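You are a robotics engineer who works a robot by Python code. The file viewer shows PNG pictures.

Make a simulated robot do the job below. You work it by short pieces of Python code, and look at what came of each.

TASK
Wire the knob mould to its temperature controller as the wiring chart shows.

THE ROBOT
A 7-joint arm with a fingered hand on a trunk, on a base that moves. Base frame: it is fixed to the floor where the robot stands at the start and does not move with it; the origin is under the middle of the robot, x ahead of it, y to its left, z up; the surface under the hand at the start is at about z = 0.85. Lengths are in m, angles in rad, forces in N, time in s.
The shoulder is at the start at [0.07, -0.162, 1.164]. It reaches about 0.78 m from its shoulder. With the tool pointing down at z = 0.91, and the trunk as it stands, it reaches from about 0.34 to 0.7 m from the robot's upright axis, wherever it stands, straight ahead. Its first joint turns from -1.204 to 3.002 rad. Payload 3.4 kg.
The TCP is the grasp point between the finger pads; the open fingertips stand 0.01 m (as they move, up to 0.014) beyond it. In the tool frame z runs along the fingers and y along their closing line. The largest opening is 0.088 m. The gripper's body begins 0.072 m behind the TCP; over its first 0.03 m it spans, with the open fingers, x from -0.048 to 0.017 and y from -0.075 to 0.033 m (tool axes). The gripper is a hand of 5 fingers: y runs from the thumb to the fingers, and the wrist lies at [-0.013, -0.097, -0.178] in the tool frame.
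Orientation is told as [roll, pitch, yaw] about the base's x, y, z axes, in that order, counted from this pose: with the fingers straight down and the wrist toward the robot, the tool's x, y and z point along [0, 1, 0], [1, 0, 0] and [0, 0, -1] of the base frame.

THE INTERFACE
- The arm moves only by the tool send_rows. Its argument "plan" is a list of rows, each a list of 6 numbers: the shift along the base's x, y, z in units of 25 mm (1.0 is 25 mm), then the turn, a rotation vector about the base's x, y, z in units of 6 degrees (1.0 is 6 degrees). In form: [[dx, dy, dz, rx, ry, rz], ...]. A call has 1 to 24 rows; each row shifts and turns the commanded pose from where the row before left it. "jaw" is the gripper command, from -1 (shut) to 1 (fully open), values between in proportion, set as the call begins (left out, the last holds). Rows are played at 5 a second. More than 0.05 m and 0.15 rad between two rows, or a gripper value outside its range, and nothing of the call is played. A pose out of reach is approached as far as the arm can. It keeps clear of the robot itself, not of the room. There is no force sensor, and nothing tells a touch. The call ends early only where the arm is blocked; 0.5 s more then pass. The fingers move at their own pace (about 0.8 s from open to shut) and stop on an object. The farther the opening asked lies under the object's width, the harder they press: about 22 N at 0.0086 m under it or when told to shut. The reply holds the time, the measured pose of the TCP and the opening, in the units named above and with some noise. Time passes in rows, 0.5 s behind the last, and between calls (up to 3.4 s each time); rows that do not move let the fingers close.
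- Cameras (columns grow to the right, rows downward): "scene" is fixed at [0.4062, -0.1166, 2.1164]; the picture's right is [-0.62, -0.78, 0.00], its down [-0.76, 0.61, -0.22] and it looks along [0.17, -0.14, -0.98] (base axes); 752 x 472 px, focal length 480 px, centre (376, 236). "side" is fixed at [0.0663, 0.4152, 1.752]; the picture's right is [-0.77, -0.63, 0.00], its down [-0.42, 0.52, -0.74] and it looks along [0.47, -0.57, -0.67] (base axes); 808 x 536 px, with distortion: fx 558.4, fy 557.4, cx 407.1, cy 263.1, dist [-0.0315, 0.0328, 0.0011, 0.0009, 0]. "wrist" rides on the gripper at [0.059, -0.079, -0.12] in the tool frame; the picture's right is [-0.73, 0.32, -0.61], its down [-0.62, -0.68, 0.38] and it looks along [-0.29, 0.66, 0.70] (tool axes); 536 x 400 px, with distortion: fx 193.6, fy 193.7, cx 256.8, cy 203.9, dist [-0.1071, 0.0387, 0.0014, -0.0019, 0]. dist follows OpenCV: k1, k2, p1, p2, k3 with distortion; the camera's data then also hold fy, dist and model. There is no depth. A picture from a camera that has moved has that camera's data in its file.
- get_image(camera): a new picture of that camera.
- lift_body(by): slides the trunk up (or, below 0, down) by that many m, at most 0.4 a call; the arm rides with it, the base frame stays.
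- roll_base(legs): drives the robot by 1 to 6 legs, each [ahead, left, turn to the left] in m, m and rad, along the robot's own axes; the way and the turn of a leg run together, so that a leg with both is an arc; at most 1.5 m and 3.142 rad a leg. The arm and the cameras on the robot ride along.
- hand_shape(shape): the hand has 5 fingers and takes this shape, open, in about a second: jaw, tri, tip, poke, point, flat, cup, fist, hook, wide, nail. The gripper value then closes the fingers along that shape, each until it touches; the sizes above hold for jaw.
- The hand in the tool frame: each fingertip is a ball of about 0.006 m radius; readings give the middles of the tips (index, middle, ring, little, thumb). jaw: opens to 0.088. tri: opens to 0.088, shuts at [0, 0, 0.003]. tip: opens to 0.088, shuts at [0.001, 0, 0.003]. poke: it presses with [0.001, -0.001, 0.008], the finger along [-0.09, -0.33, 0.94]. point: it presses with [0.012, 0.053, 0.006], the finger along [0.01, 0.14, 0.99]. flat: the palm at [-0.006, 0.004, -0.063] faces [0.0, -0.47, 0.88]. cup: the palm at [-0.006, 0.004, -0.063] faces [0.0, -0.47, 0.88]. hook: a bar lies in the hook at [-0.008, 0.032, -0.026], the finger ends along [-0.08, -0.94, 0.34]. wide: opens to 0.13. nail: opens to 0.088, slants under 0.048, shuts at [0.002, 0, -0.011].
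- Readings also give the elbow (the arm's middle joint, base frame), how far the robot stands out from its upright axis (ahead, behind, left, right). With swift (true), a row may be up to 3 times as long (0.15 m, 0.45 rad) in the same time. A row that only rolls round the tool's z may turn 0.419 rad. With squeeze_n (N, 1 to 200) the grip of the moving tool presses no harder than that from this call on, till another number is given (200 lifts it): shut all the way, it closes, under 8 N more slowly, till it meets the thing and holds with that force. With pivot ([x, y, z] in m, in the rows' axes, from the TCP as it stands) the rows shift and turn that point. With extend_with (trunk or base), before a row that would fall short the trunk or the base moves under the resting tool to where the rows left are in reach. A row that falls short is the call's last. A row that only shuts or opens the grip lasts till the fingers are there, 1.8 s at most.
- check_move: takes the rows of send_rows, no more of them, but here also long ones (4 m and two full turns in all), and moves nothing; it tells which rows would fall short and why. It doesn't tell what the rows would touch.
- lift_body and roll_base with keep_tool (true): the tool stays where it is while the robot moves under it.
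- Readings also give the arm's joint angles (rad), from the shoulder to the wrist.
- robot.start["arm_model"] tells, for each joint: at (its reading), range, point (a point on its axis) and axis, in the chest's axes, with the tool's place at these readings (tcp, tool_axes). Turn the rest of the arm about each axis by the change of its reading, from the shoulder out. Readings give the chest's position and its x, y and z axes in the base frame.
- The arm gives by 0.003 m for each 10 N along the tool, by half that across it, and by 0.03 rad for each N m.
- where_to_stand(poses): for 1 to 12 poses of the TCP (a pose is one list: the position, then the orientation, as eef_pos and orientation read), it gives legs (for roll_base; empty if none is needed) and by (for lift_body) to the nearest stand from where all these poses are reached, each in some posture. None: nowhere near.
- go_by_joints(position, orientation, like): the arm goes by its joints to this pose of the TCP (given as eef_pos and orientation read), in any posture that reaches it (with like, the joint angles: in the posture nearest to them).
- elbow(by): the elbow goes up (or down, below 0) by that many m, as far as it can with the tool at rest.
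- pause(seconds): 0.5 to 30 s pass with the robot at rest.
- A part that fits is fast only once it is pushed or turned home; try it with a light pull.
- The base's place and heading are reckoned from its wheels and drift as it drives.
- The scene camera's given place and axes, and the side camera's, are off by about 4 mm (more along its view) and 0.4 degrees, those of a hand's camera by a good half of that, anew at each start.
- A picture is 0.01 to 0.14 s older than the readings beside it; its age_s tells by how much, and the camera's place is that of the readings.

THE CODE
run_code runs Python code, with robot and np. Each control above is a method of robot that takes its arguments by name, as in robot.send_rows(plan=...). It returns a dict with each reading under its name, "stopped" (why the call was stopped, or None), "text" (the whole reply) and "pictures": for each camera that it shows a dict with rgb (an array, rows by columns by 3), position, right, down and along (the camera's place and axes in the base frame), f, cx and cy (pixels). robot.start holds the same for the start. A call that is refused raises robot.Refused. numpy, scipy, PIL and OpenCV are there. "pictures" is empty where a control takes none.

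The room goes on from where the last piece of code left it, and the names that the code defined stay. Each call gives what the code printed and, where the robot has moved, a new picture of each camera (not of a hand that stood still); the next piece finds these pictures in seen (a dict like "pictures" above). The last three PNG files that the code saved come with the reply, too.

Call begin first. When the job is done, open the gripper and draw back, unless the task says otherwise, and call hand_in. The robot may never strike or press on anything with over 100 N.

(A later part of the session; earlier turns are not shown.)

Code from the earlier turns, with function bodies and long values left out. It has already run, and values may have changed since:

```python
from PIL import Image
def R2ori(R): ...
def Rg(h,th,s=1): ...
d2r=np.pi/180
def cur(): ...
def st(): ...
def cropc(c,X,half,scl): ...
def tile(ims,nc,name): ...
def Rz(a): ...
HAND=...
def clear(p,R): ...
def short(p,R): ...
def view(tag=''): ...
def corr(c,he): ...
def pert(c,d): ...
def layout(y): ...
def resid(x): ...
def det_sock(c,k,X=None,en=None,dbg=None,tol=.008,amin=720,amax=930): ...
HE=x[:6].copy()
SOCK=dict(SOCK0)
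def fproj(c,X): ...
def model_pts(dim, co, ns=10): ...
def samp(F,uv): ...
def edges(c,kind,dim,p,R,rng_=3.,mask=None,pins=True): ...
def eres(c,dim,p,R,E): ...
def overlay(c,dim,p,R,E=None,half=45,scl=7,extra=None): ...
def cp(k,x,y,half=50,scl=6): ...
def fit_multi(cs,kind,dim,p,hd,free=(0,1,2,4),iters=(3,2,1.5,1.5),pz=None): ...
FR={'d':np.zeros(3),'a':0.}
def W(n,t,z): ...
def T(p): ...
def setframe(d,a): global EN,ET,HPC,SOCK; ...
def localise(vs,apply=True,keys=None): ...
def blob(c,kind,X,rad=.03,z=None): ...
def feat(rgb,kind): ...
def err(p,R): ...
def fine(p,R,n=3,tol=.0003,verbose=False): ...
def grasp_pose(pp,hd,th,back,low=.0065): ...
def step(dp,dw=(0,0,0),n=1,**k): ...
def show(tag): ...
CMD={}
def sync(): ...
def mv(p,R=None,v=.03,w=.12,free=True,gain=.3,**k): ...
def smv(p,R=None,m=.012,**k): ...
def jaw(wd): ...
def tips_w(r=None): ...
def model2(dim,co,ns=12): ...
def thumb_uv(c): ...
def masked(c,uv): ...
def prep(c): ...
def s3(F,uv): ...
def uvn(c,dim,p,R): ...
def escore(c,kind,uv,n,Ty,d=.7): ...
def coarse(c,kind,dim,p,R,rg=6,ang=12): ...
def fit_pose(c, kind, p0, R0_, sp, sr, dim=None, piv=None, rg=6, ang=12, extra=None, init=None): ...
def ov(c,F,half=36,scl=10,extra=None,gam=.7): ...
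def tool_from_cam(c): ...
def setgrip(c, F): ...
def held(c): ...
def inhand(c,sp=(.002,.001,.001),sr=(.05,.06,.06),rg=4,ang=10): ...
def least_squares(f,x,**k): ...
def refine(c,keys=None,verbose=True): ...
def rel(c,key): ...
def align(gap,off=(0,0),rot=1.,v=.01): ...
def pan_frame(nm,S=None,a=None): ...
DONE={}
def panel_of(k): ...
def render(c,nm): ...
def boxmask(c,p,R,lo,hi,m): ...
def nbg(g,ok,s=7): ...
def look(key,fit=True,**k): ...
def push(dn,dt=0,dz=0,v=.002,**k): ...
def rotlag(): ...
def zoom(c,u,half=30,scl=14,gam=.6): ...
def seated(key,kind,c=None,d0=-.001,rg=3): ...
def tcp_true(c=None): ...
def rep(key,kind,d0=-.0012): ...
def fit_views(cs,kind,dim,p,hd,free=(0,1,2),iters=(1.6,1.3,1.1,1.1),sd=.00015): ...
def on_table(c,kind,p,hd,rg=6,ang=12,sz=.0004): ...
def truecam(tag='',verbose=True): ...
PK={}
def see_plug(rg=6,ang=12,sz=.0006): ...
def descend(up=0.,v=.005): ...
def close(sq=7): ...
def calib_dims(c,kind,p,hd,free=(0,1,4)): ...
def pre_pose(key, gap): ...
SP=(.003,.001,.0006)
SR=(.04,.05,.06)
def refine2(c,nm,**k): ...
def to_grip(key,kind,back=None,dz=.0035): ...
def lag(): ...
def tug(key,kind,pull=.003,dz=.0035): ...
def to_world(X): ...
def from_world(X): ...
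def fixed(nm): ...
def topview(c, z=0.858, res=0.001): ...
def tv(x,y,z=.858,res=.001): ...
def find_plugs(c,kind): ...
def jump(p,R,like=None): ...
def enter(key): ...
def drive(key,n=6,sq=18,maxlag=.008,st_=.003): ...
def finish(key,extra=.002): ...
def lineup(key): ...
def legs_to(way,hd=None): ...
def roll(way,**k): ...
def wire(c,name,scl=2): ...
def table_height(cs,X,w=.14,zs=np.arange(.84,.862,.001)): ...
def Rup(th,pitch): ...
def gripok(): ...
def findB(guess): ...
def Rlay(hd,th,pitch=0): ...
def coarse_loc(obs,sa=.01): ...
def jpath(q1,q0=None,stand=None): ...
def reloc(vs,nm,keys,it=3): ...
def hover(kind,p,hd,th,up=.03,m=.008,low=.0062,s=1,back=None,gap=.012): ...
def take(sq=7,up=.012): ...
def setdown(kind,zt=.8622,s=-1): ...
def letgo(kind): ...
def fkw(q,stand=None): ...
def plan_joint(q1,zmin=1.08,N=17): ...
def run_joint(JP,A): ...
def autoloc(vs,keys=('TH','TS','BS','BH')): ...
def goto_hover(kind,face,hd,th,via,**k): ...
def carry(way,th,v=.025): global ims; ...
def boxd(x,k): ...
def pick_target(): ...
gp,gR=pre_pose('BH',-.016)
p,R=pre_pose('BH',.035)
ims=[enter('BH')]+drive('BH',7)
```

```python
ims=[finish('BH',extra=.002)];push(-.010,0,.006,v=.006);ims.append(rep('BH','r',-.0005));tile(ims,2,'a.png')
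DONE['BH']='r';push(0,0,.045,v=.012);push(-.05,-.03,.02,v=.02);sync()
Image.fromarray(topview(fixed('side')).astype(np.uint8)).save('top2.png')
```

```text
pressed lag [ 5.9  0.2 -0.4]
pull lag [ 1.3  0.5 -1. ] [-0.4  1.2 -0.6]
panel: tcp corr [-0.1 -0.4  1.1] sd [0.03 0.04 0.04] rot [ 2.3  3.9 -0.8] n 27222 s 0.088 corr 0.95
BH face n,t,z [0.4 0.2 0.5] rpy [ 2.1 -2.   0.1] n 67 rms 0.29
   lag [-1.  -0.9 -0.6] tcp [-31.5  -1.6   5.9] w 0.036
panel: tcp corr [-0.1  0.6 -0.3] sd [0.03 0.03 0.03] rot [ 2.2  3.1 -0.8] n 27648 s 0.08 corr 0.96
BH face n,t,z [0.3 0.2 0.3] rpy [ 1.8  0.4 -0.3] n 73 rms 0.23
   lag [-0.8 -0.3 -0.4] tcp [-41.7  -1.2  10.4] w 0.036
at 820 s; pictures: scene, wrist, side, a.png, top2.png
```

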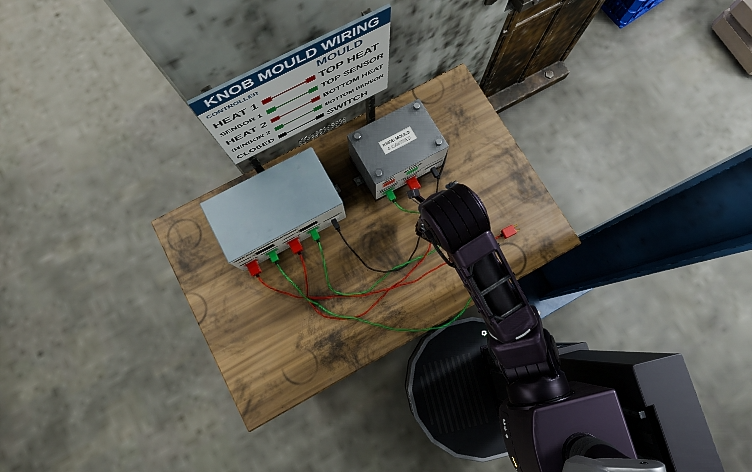

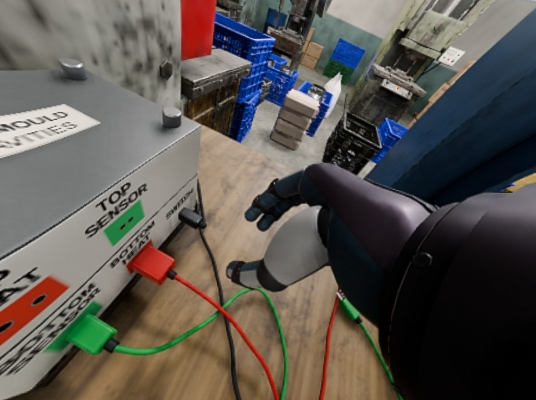

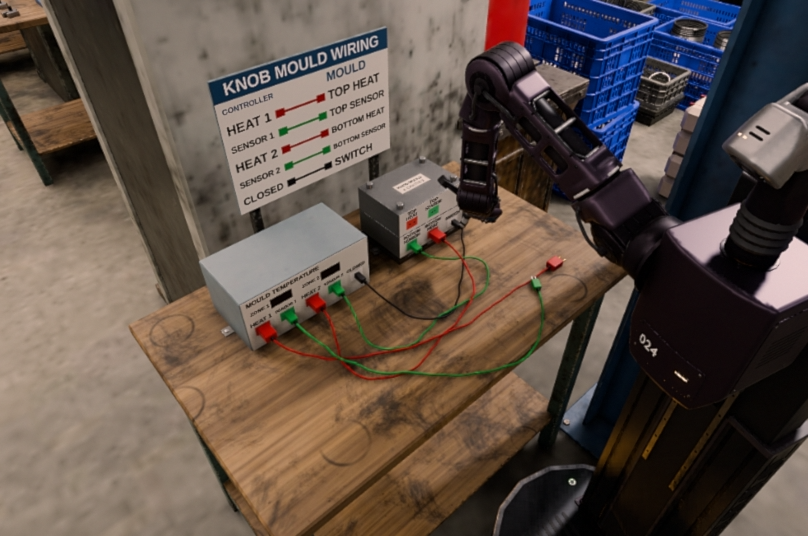

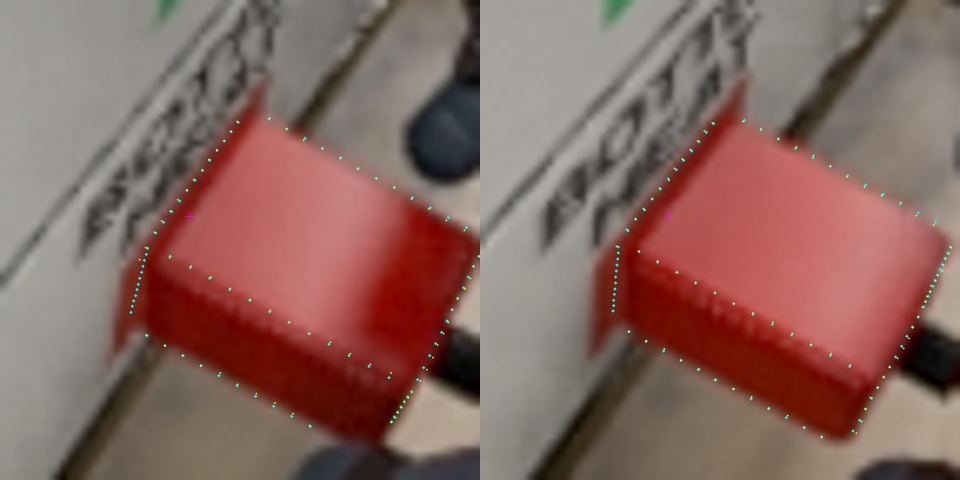

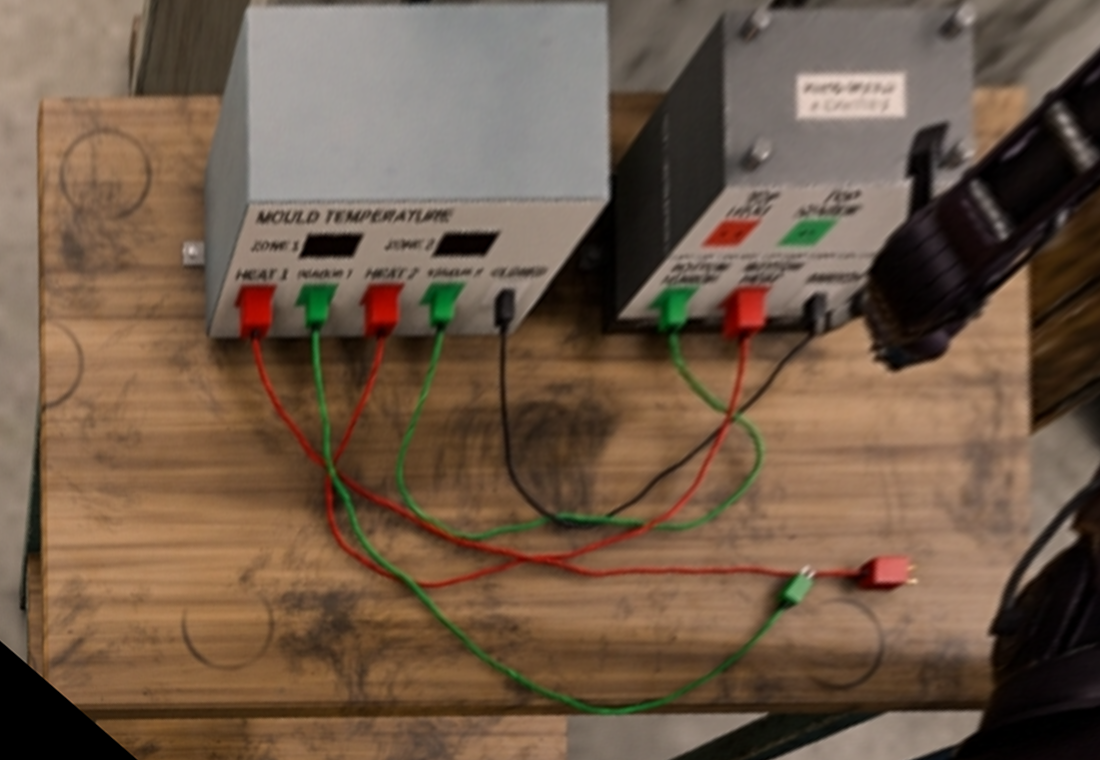

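```python
a=FR['a'];hd=-99*d2r+a;X=W(.504,-.492,.86)+Rz(hd)@[.017,0,0]
print(goto_hover('r',X,hd,25*d2r,[(W(.56,-.44,.97),-50*d2r),(W(.51,-.485,.94),hd)],up=.033));st()
ims=[see_plug(rg=9,ang=15,sz=.0004)];PK['low']=.0068;descend(.008);ims.append(see_plug(sz=.0003));tile(ims,2,'a.png')
```

```text
True
p [0.3836, -0.5653, 0.8976] o [0.437, -0.004, 2.98] w 0.0374 q [-0.066, 1.937, -1.665, 1.84, -0.634, 0.737, 0.396] elb [0.4633, -0.4312, 1.3079] chest [0.0191, -0.2998, 1.2234]
cam by reading plug [ 0.505  -0.5084  0.8602] hd -102.5 rel [ 20.    3.5 -34.7] dh -3.2 dz 0.0 n 61 rms 0.22
cam by reading plug [ 0.505  -0.5087  0.8601] hd -102.8 rel [ 21.9   0.6 -13.4] dh -0.4 dz -0.1 n 69 rms 0.28
at 827 s; pictures: scene, wrist, side, a.png
```

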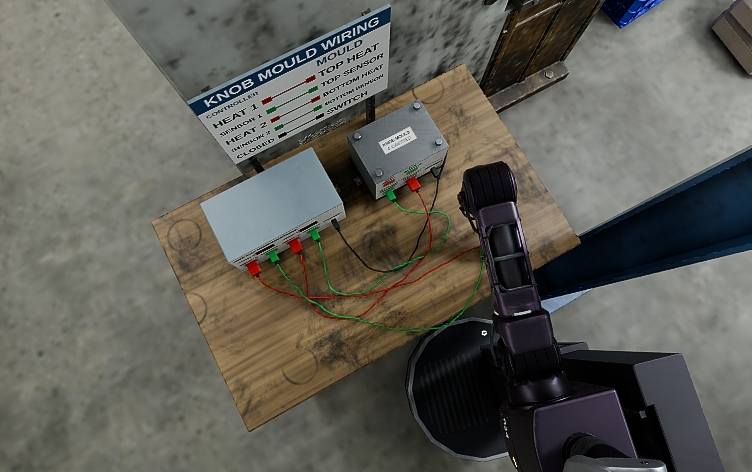

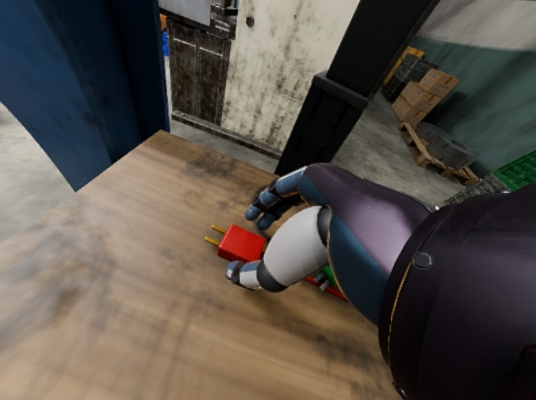

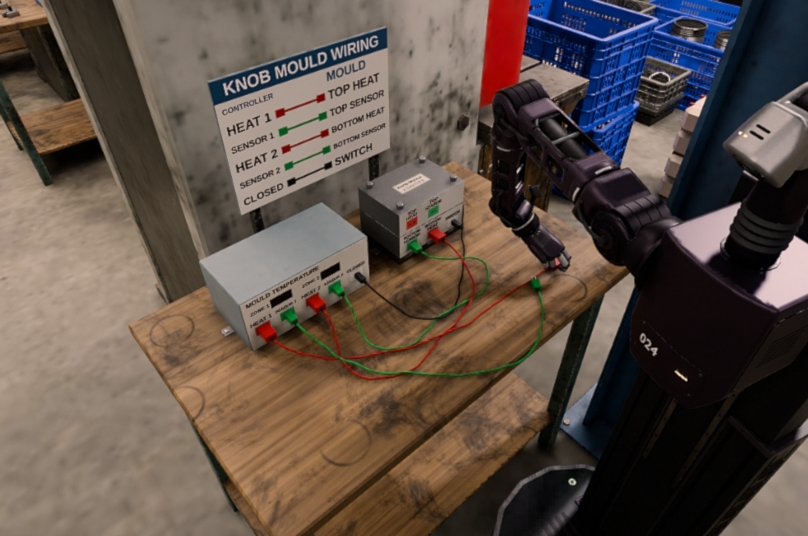

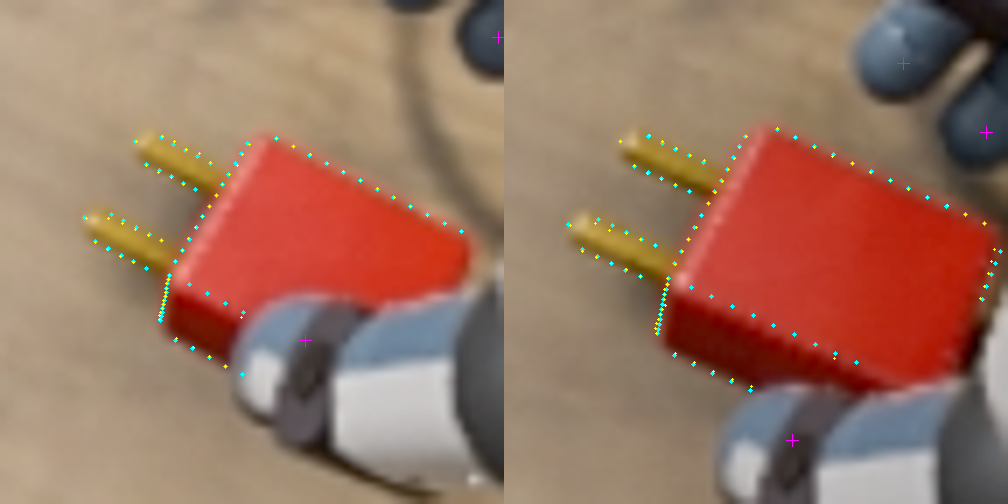

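```python
ims=take(sq=8,up=.002)
mv(CMD['p']+Rz(HPC)@[.055,0,.001],Rg(-96*d2r+a,25*d2r),v=.006,w=.03,free=False);gripok()
tile(ims,2,'a.png');cropc(fixed('side'),W(.51,-.42,.86),50,8).save('b.png')
```

```text
cam by reading plug [ 0.5044 -0.5089  0.8602] hd -102.9 rel [20.7  2.1 -3.8] dh 0.1 dz -0.0 n 65 rms 0.24
cam by reading plug [ 0.5047 -0.5088  0.8602] hd -102.9 rel [20.5  2.4 -3.8] dh 0.0 dz -0.0 n 63 rms 0.19
w 0.0208 [[0.0073, 0.0159, 0.0021], [-0.0075, 0.0162, 0.0043], [-0.0003, -0.0183, 0.002]]
inhand d(mm) [ 0.2 -0.5 -0.5] rpy [ 0.2 -1.1  0.9] sd [0.1 0.3 0.4] [1.4 0.8 0.5] n 71 rms 0.18 w 0.0208 [[0.0073, 0.0159, 0.0021], [-0.0075, 0.0162, 0.0043], [-0.0003, -0.0183, 0.002]]
inhand d(mm) [ 0.3 -0.  -0.1] rpy [ 1.2  0.7 -0.8] sd [0.1 0.3 0.5] [1.8 0.9 0.6] n 63 rms 0.21 w 0.0202 [[0.008, 0.0161, 0.0045], [-0.007, 0.015, 0.0036], [0.0009, -0.0181, 0.0017]]
[ 0.5581 -0.4886  0.8676] [-0.045, 1.812, -1.611, 1.557, -0.63, 0.89, 0.342]
at 836 s; pictures: scene, wrist, side, a.png, b.png
```

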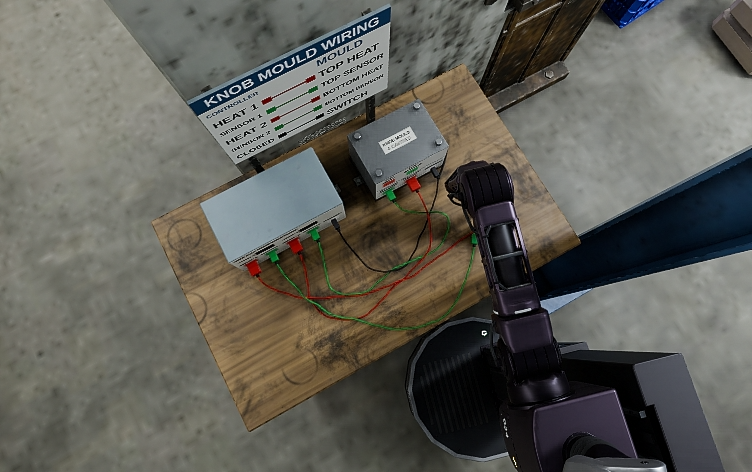

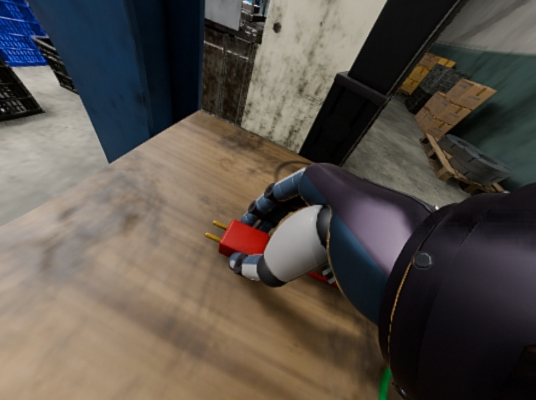

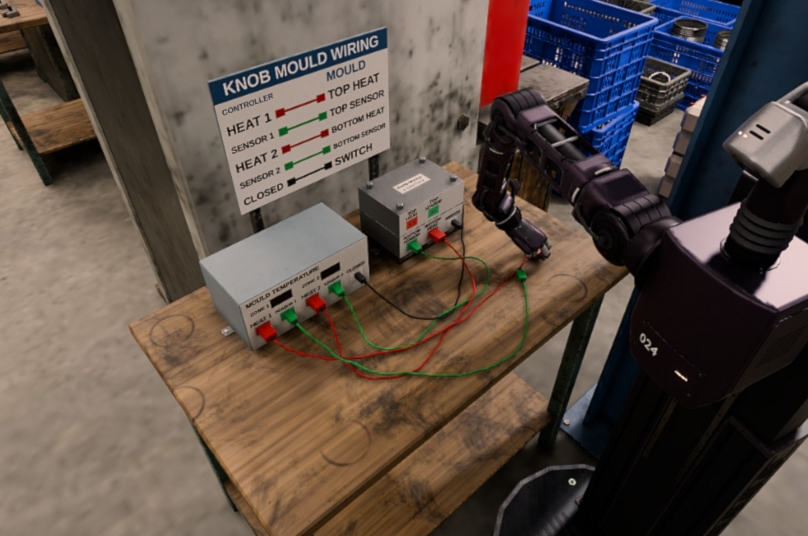

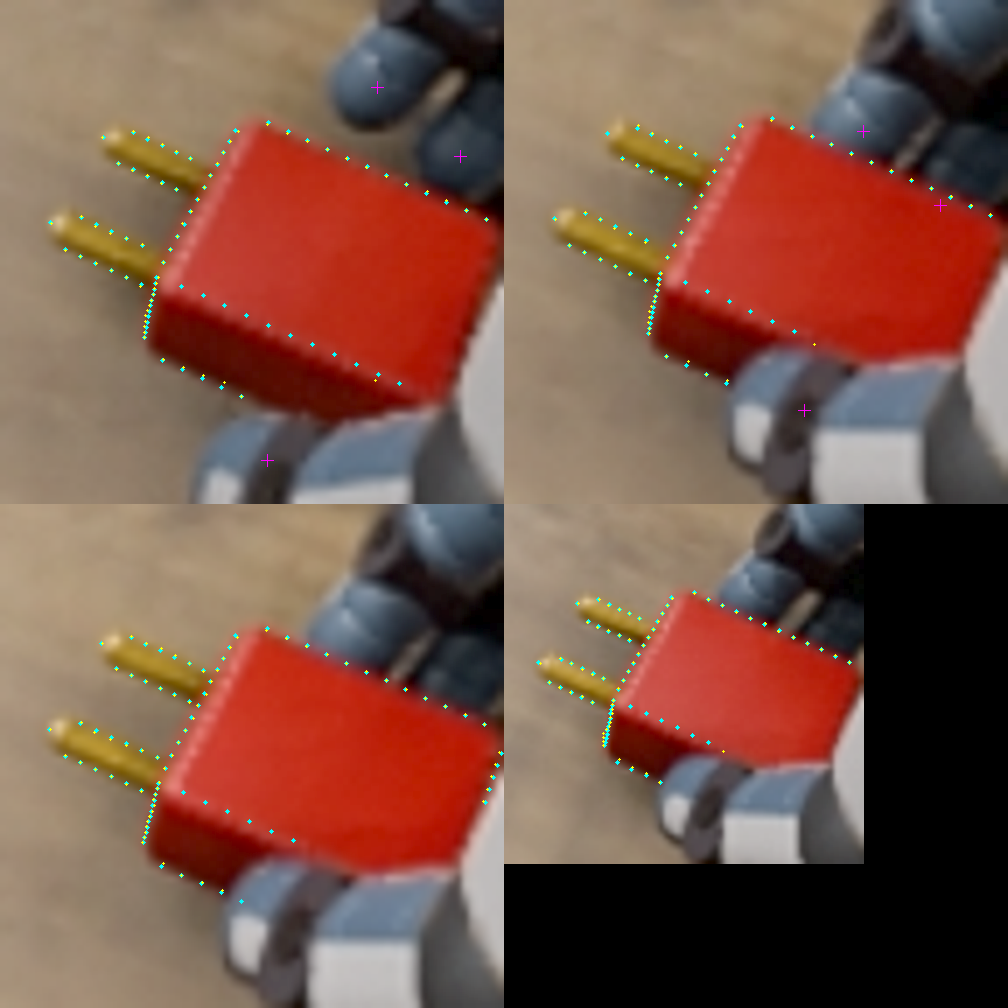

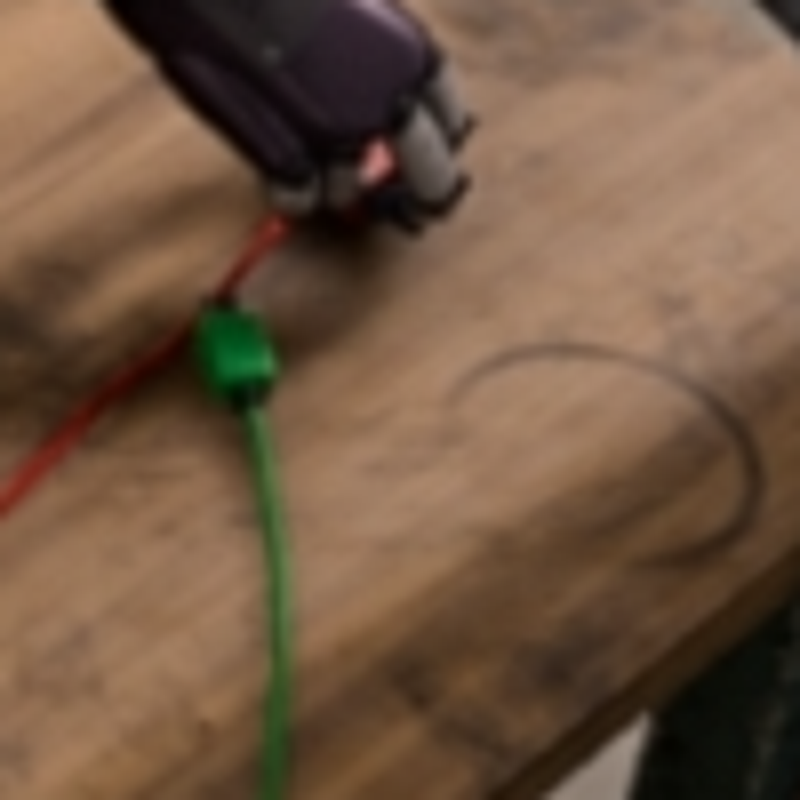

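```python
mv(CMD['p']-[0,0,.0035],v=.002,free=False);c=corr(view('sd'),HE);inhand(c,sp=SP,sr=SR);pp,R=held(c);PK.update(kind='r',p=pp,hd=np.arctan2(R[1,0],R[0,0]),s=1)
ims=letgo('r');mv(CMD['p']+[0,0,.03],v=.008,free=False);ims.append(see_plug(rg=6,ang=15).resize((432,432)))
print(smv(W(.535,-.40,.93),Rg(-35*d2r,18*d2r),v=.025));v=view('A');c=corr(v,HE)
ims.append(zoom(c,fproj(c,W(.53,-.40,.86)),half=54,scl=4));tile(ims,3,'a.png');st()
```

```text
inhand d(mm) [ 0.4 -0.1 -0.1] rpy [ 0.5 -0.5  0.2] sd [0.2 0.3 0.5] [1.5 0.9 0.6] n 66 rms 0.24 w 0.0204 [[0.008, 0.0161, 0.0045], [-0.0072, 0.0159, 0.0025], [0.0009, -0.0181, 0.0017]]
cam by reading plug [ 0.5611 -0.5085  0.8601] hd -95.5 rel [20.   0.7 -3.8] dh 1.1 dz -0.1 n 66 rms 0.17
cam by reading plug [ 0.5635 -0.5076  0.8601] hd -95.7 rel [ 18.1   3.  -33.9] dh 0.9 dz -0.1 n 63 rms 0.17
True
p [0.4322, -0.4836, 0.9296] o [0.315, 0.007, -2.184] w 0.0373 q [-0.291, 2.135, -1.203, 2.349, -1.868, 0.77, 0.85] elb [0.4615, -0.38, 1.3559] chest [0.0186, -0.2989, 1.2225]
at 844 s; pictures: scene, wrist, side, a.png
```

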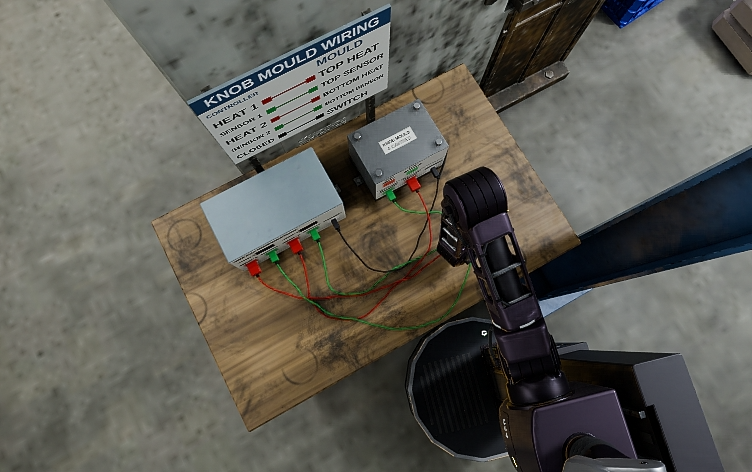

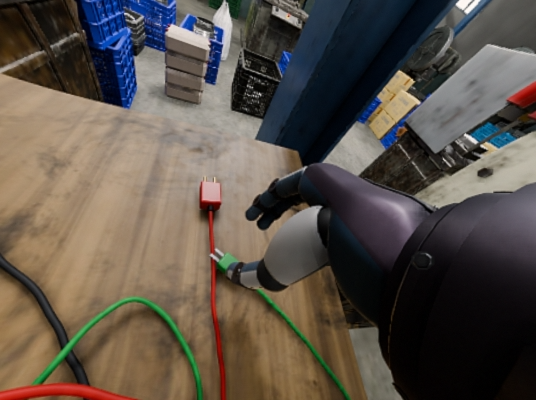

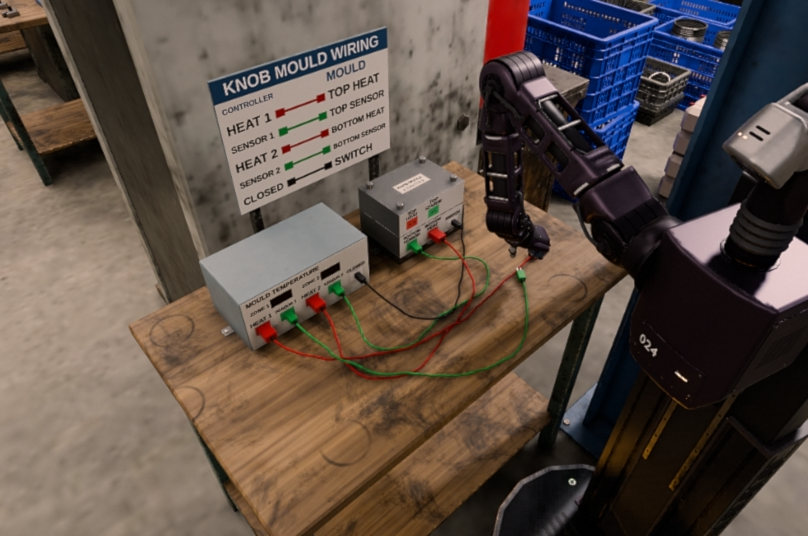

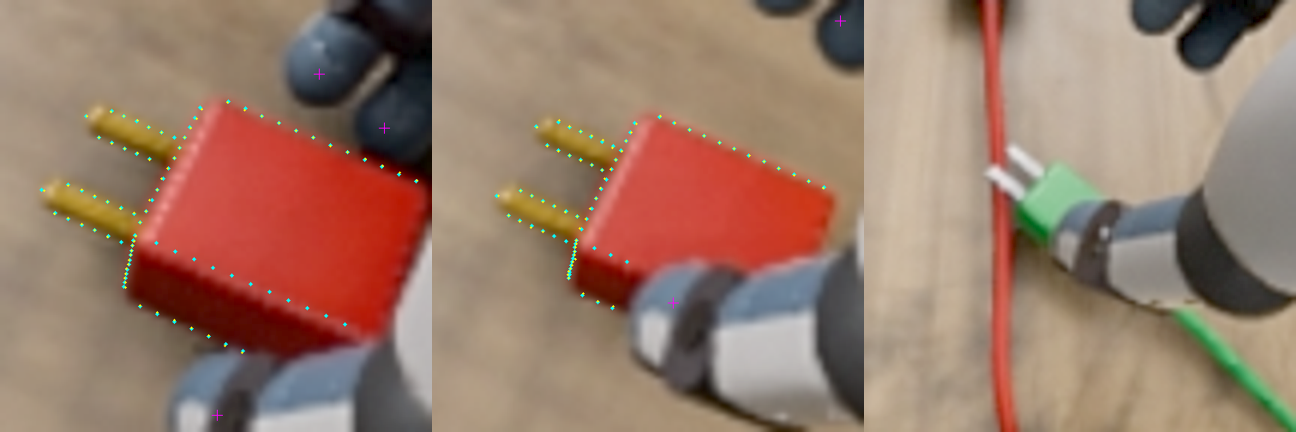

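```python
R2FACE=T(PK['p']);R2HD=PK['hd']-FR['a']
X=blob(c,'g',W(.53,-.40,.862));print(T(X));hd=-38*d2r
F=on_table(c,'g',X+Rz(hd)@[.010,0,0],hd,rg=8,ang=20);print(T(F['p']),F['hd']/d2r,F['n'],F['rms']);ims=[ov(c,F,scl=7)]
print(hover('g',F['p'],F['hd'],19*d2r,up=.028,gap=.010,low=.0066));st();ims.append(see_plug(rg=8,sz=.0004));descend(.008);ims.append(see_plug(sz=.0003));tile(ims,3,'a.png')
```

```text
[ 0.5392 -0.405   0.862 ]
[ 0.5432 -0.4097  0.8578] -48.62824530664245 65 0.2821746829786488
True
p [0.4261, -0.4828, 0.8913] o [0.335, -0.004, -2.421] w 0.0296 q [-0.297, 1.988, -1.148, 2.199, -1.653, 0.805, 0.864] elb [0.4735, -0.3975, 1.3147] chest [0.0185, -0.2988, 1.2226]
cam by reading plug [ 0.5423 -0.4092  0.8578] hd -48.8 rel [ 16.    1.3 -33.3] dh -0.1 dz 0.0 n 70 rms 0.28
cam by reading plug [ 0.5426 -0.4093  0.8579] hd -48.9 rel [ 18.    1.1 -14.1] dh -0.1 dz 0.1 n 77 rms 0.31
at 847 s; pictures: scene, wrist, side, a.png
```

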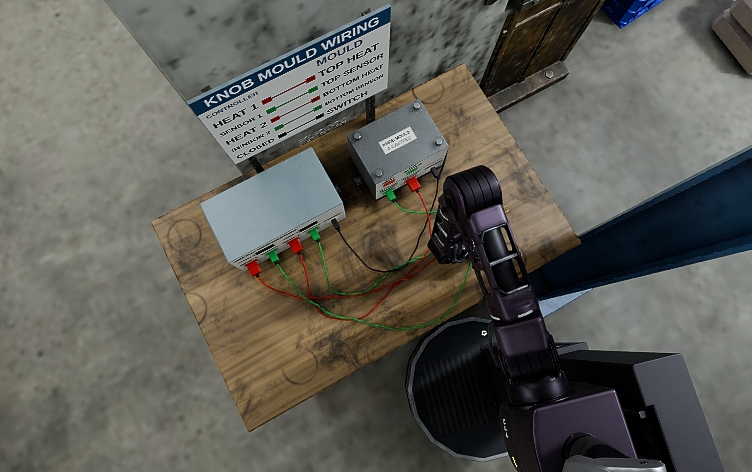

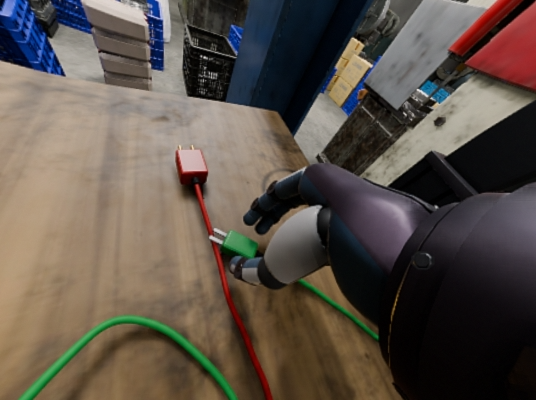

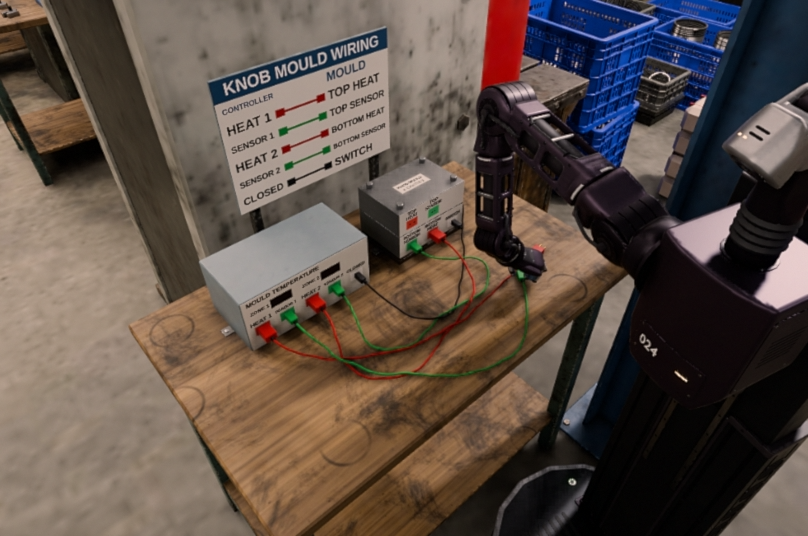

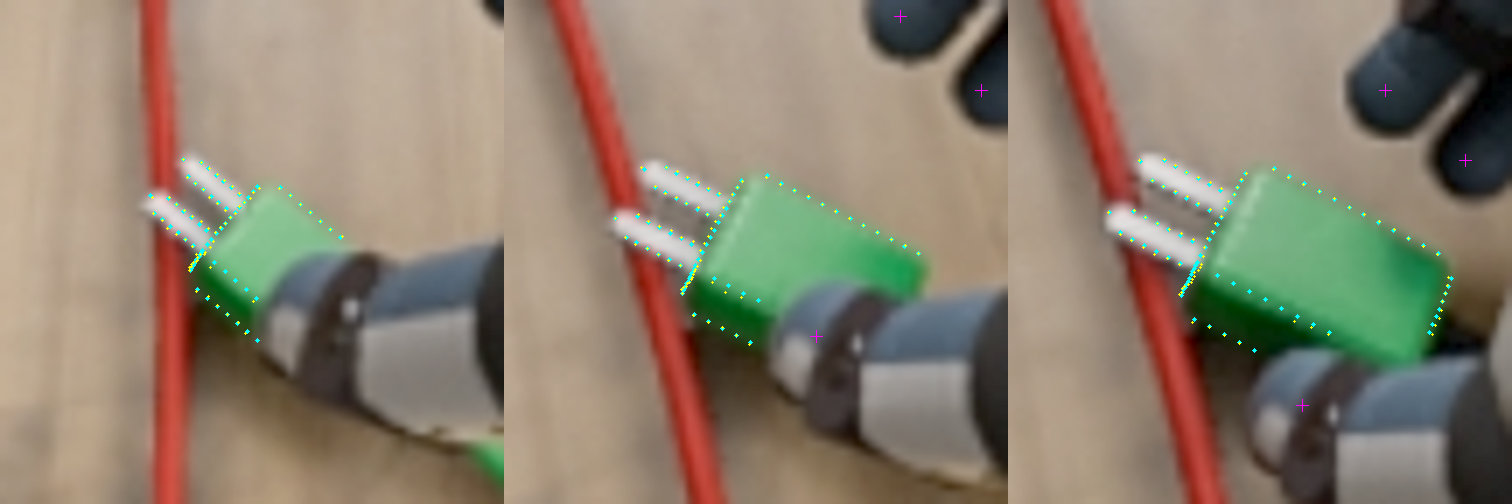

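```python
ims=take(sq=8);tile(ims,3,'b.png');ims=[]
mv(CMD['p']+[0,0,.05],v=.012,free=False)
print(carry([((.575,-.37,.97),-28),((.63,-.335,.985),-12)],19,v=.02))
tile(ims,2,'a.png');Image.fromarray(topview(fixed('side')).astype(np.uint8)).save('top2.png')
```

```text
cam by reading plug [ 0.5434 -0.41    0.8578] hd -48.0 rel [20.7  2.1 -5. ] dh 0.7 dz 0.0 n 88 rms 0.3
cam by reading plug [ 0.5431 -0.4102  0.8578] hd -49.7 rel [15.8  1.4 -5.4] dh -1.6 dz -0.0 n 66 rms 0.29
w 0.0163 [[0.0078, 0.0122, 0.002], [-0.0081, 0.0117, 0.0025], [0.0003, -0.0143, 0.0028]]
inhand d(mm) [-0.2  0.1 -0.1] rpy [-0.8 -0.4  0.7] sd [0.1 0.4 0.5] [1.7 1.4 0.9] n 68 rms 0.27 w 0.0156 [[0.0078, 0.0122, 0.002], [-0.0081, 0.0117, 0.0025], [0.0003, -0.0143, 0.0028]]
inhand d(mm) [-0.4  0.1 -0.1] rpy [-2.6 -1.4  0.9] sd [0.1 0.4 0.5] [2.3 1.6 1. ] n 69 rms 0.3 w 0.0156 [[0.0078, 0.0122, 0.002], [-0.0081, 0.0117, 0.0025], [0.0003, -0.0143, 0.0028]]
[ 0.5745 -0.3695  0.9687] [-0.265, 2.288, -1.122, 2.316, -1.689, 0.801, 0.59]
inhand d(mm) [-0.8  0.1 -0.1] rpy [-1.  -3.6  2.2] sd [0.1 0.4 0.5] [2.6 1.6 1. ] n 65 rms 0.31 w 0.0156 [[0.0078, 0.0122, 0.002], [-0.0081, 0.0117, 0.0025], [0.0003, -0.0143, 0.0028]]
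[ 0.63   -0.3357  0.9857] [-0.269, 2.332, -1.052, 2.225, -1.754, 0.808, 0.375]
True
at 859 s; pictures: scene, wrist, side, b.png, a.png, top2.png
```

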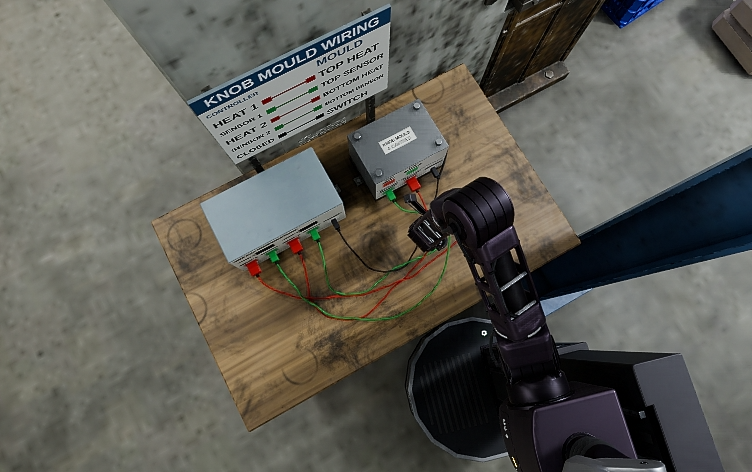

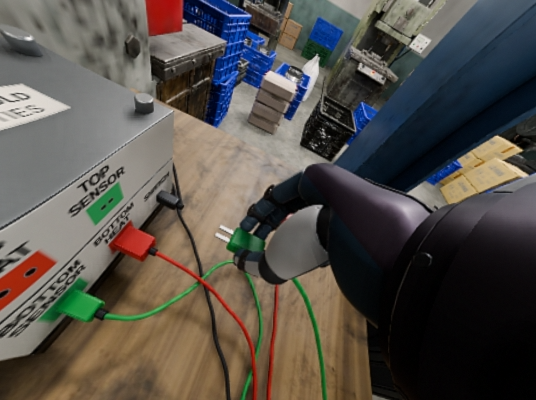

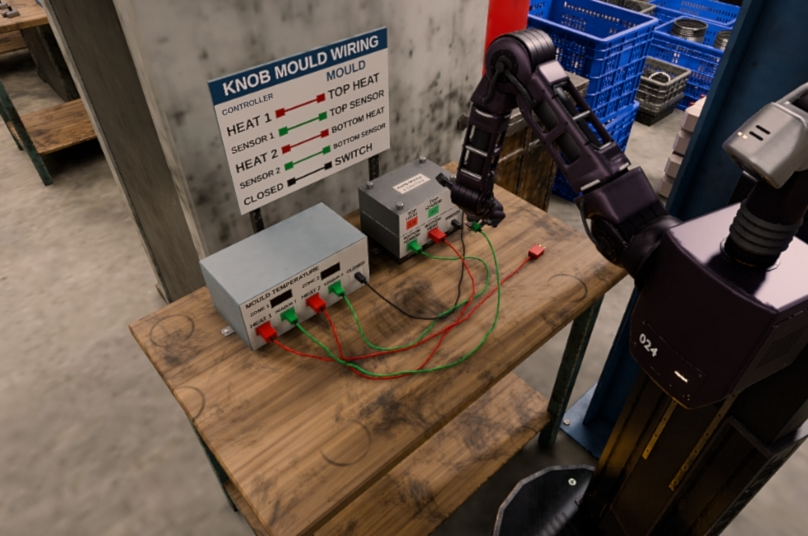

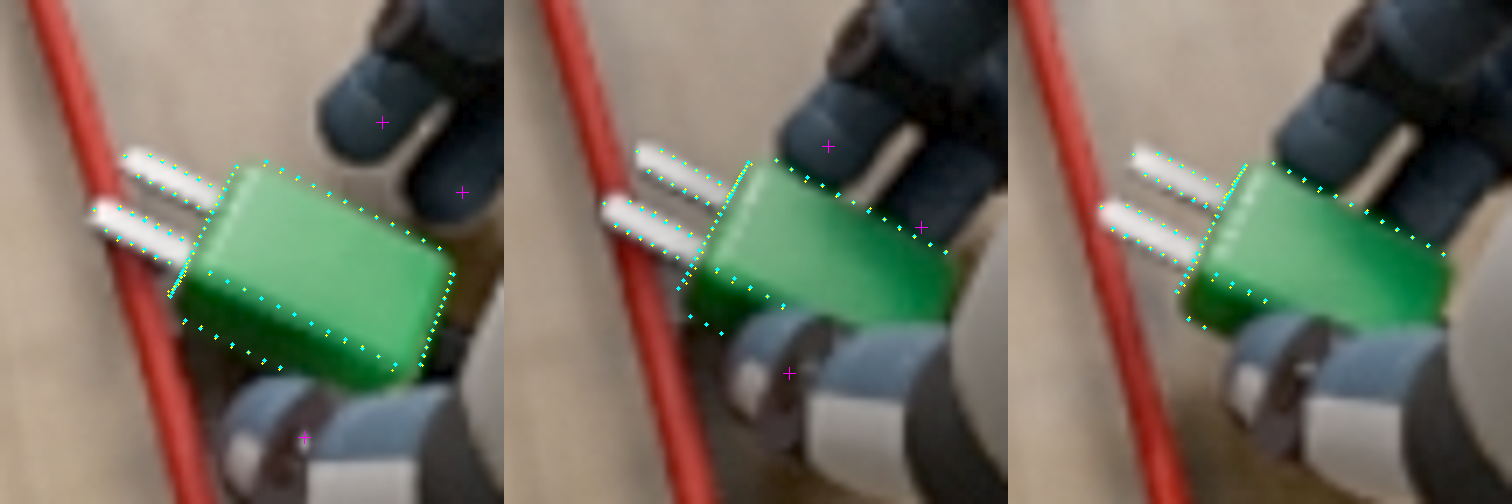

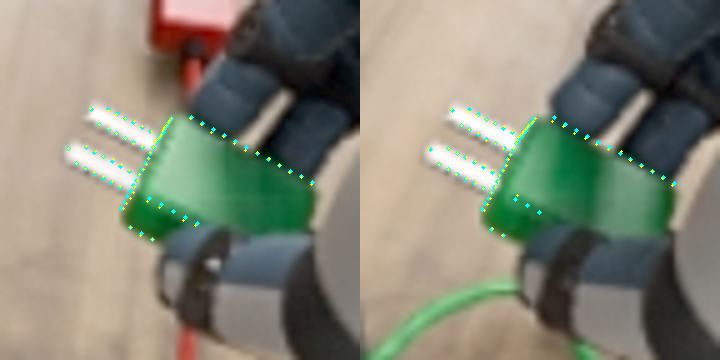

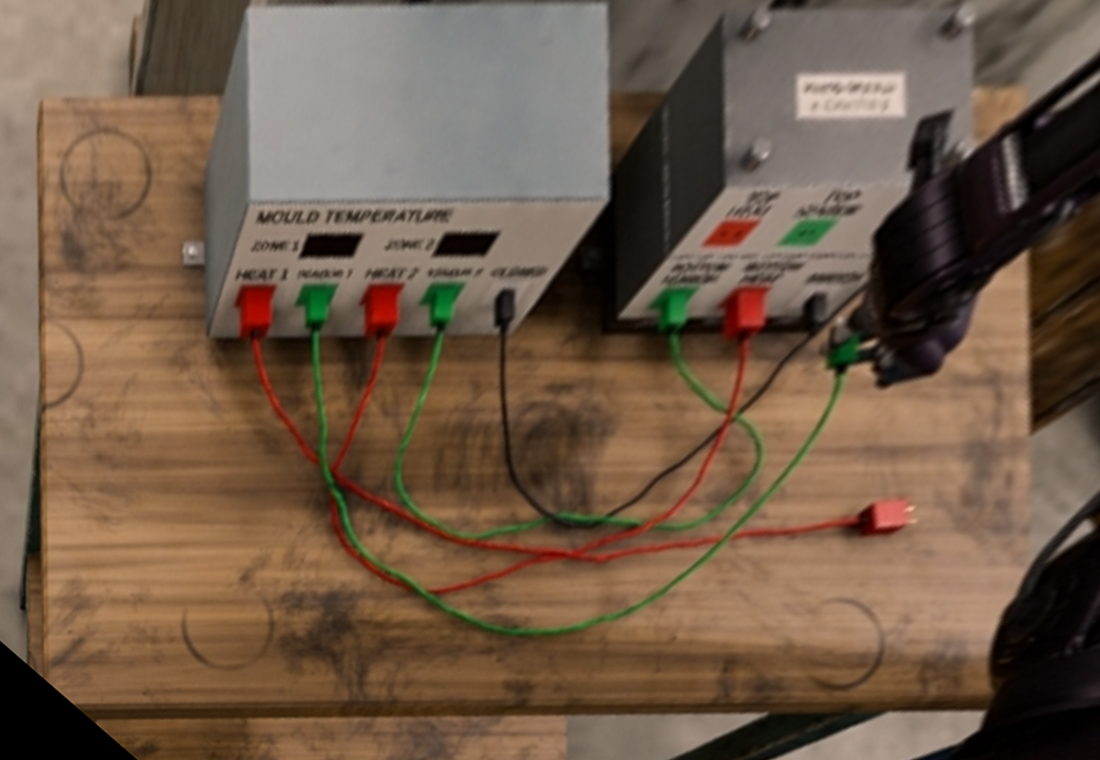

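```python
p,R=pre_pose('TS',.04);print(T(p),R2ori(R),clear(*pre_pose('TS',-.012)))
assert smv(p,R,v=.012,w=.08)
ims=lineup('TS');st();tile(ims,3,'a.png')
```

```text
[ 0.6855 -0.3265  0.9644] [ 0.2681  0.0147 -1.7581] (np.float64(-0.002), 0, 'mould')
panel: tcp corr [0.6 1.1 0.5] sd [0.04 0.03 0.11] rot [ 1.8  3.2 -1. ] n 8377 s 0.049 corr 0.96
inhand d(mm) [-0.9  0.1 -0. ] rpy [ 0.4 -2.2  1.5] sd [0.1 0.4 0.6] [1.8 1.7 1.1] n 66 rms 0.39 w 0.0155 [[0.0078, 0.0122, 0.002], [-0.0081, 0.0117, 0.0025], [0.0003, -0.0143, 0.0028]]
tip n,t,z mm [-41.1  -1.5  -0.6] roll,pitch,yaw [ 1.7  1.2 -0.9]
   lag n,t,z [0.7 0.4 0.8]
panel: tcp corr [-1.1  0.5 -0.5] sd [0.08 0.07 0.34] rot [ 0.3  1.6 -0.7] n 3755 s 0.07 corr 0.9
inhand d(mm) [-0.3  0.3 -0.1] rpy [-0.9 -0.5 -0.9] sd [0.2 0.4 0.5] [1.8 1.7 1.1] n 65 rms 0.34 w 0.0156 [[0.0078, 0.0122, 0.002], [-0.0081, 0.0117, 0.0025], [0.0003, -0.0143, 0.0028]]
tip n,t,z mm [-14.3  -1.8  -1.2] roll,pitch,yaw [-1.5  2.1 -2.2]
   lag n,t,z [ 0.4  0.8 -0.1]
panel: tcp corr [ 0.2  1.3 -0.5] sd [0.1  0.1  0.56] rot [0.4 0.5 0.3] n 1967 s 0.069 corr 0.88
inhand d(mm) [-0.5  0.5  0. ] rpy [-0.  -1.1  0.3] sd [0.1 0.4 0.5] [1.8 1.6 1.1] n 66 rms 0.32 w 0.0155 [[0.0078, 0.0122, 0.002], [-0.0071, 0.012, 0.0031], [0.0003, -0.0143, 0.0028]]
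tip n,t,z mm [-2.7  0.8  0.1] roll,pitch,yaw [ 0.5 -0.3  0.4]
   lag n,t,z [0.9 1.2 0.6]
p [0.6303, -0.4445, 0.9642] o [0.315, 0.007, -1.717] w 0.0155 q [-0.328, 2.182, -0.986, 1.827, -1.59, 0.799, -0.01] elb [0.4596, -0.3584, 1.3663] chest [0.019, -0.2989, 1.223]
at 864 s; pictures: scene, wrist, side, a.png
```

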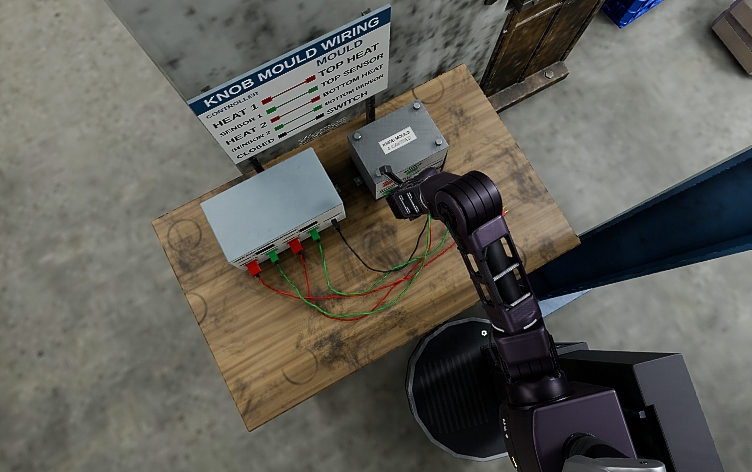

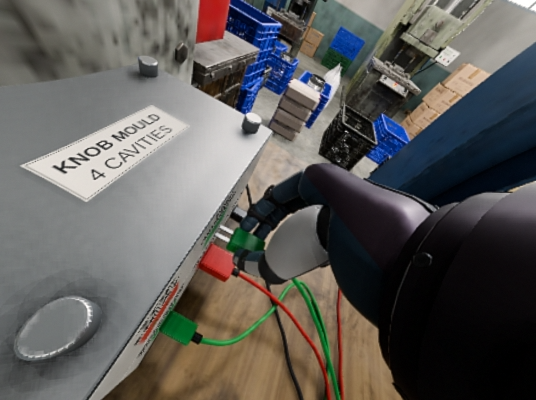

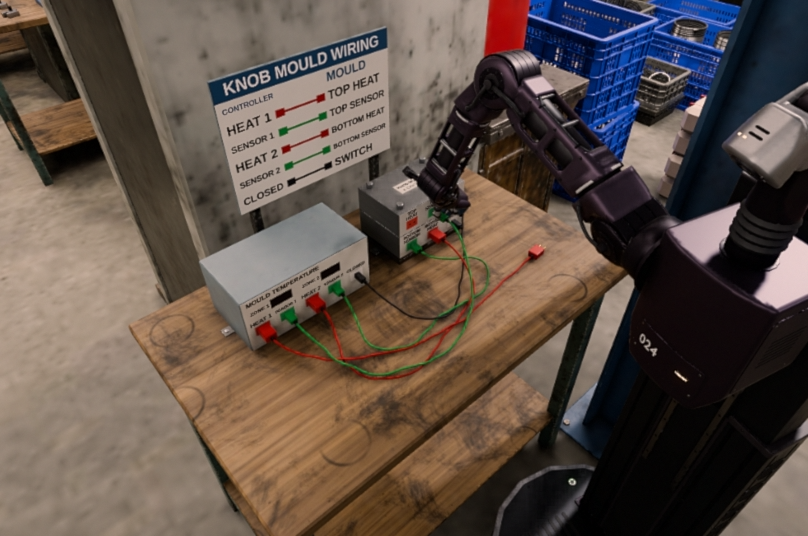

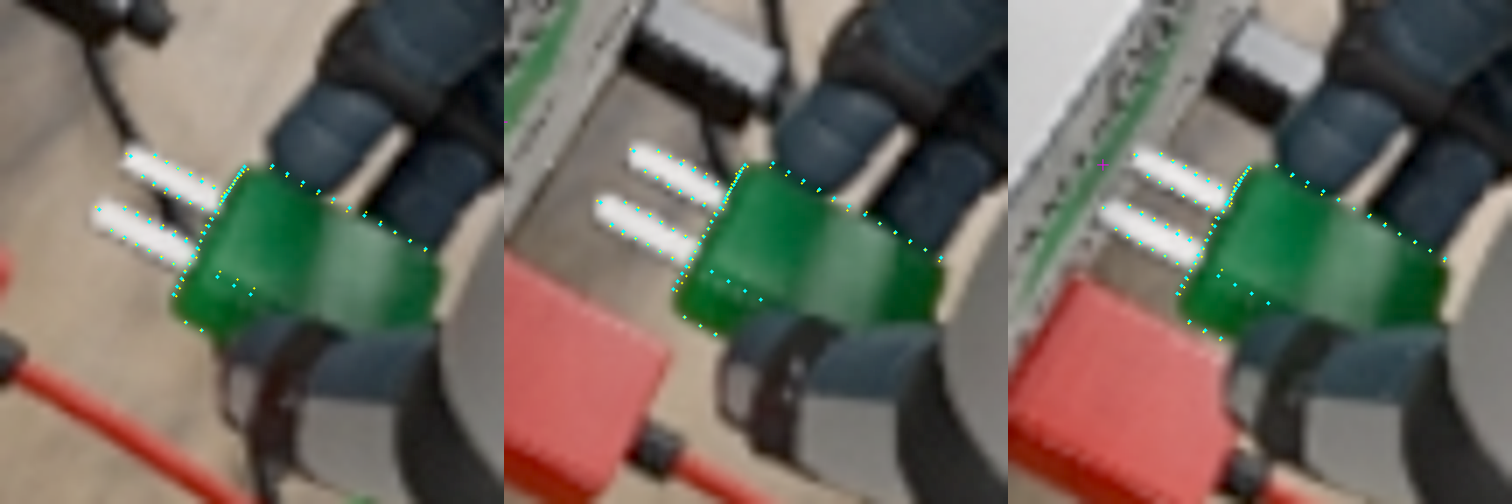

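```python
ims=[enter('TS')]+drive('TS',4);st();tile(ims,3,'a.png');print(np.round(Rz(HPC).T@(cur()[0]-SOCK['TS'])*1000,1))
```

```text
panel: tcp corr [-0.5 -0.7 -0.1] sd [0.11 0.12 0.75] rot [-0.1  1.   0.5] n 1194 s 0.061 corr 0.84
inhand d(mm) [-1.9  0.3  0.1] rpy [ 0.2 -1.6  2.9] sd [0.2 0.4 0.5] [2.  2.  1.3] n 65 rms 0.3 w 0.0154 [[0.0078, 0.0122, 0.002], [-0.0071, 0.012, 0.0031], [-0.0008, -0.0131, 0.002]]
tip n,t,z mm [-0.3  1.9  1. ] roll,pitch,yaw [ 0.8 -0.7  3.1]
   lag n,t,z [ 1.2 -0.1 -0.6]
panel: tcp corr [1.  0.3 0.1] sd [0.32 0.85 1.  ] rot [ 0.1 -0.2  0. ] n 370 s 0.336 corr 0.05
inhand d(mm) [-2.9  0.2  0. ] rpy [-0.2  0.7  1.8] sd [0.2 0.4 0.5] [2.  1.8 1.1] n 68 rms 0.31 w 0.0123 [[0.0063, 0.0109, 0.003], [-0.0057, 0.011, 0.0033], [-0.002, -0.0129, 0.0022]]
tip n,t,z mm [2.6 0.5 1. ] roll,pitch,yaw [0.3 1.6 1.8]
   lag n,t,z [ 3.5  1.  -1.9]
panel: tcp corr [0.1 0.5 0. ] sd [0.35 0.64 1.  ] rot [ 0.1  0.  -0. ] n 390 s 0.133 corr -0.13
inhand d(mm) [-4.   0.7 -0. ] rpy [-0.6 -0.2 -0.1] sd [0.2 0.4 0.5] [2.1 1.7 1.1] n 65 rms 0.3 w 0.0136 [[0.0048, 0.0112, 0.0035], [-0.0076, 0.0116, 0.0019], [-0.0026, -0.0144, 0.0022]]
tip n,t,z mm [1.2 1.6 0.8] roll,pitch,yaw [-0.1  0.9 -0. ]
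   lag n,t,z [ 4.9  0.  -1.1]
camera over the box
inhand d(mm) [-0.2  1.  -0.2] rpy [ 0.1 -0.2 -0.3] sd [5.  0.5 0.6] [2.8 5.1 2.8] n 8 rms 0.41 w 0.0083 [[0.0061, 0.0055, 0.002], [-0.009, 0.0099, 0.0025], [0.0052, -0.0067, 0.0004]]
tip n,t,z mm [13.3  2.2 -0.4] roll,pitch,yaw [ 0.7  0.7 -0.2]
   lag n,t,z [ 0.1  0.9 -0.6]
p [0.6452, -0.4461, 0.965] o [0.317, 0.007, -1.717] w 0.0083 q [-0.328, 2.155, -0.969, 1.754, -1.555, 0.817, -0.08] elb [0.4621, -0.3665, 1.3594] chest [0.0198, -0.2983, 1.2215]
[-13.9  -0.8   5.8]
at 869 s; pictures: scene, wrist, side, a.png
```

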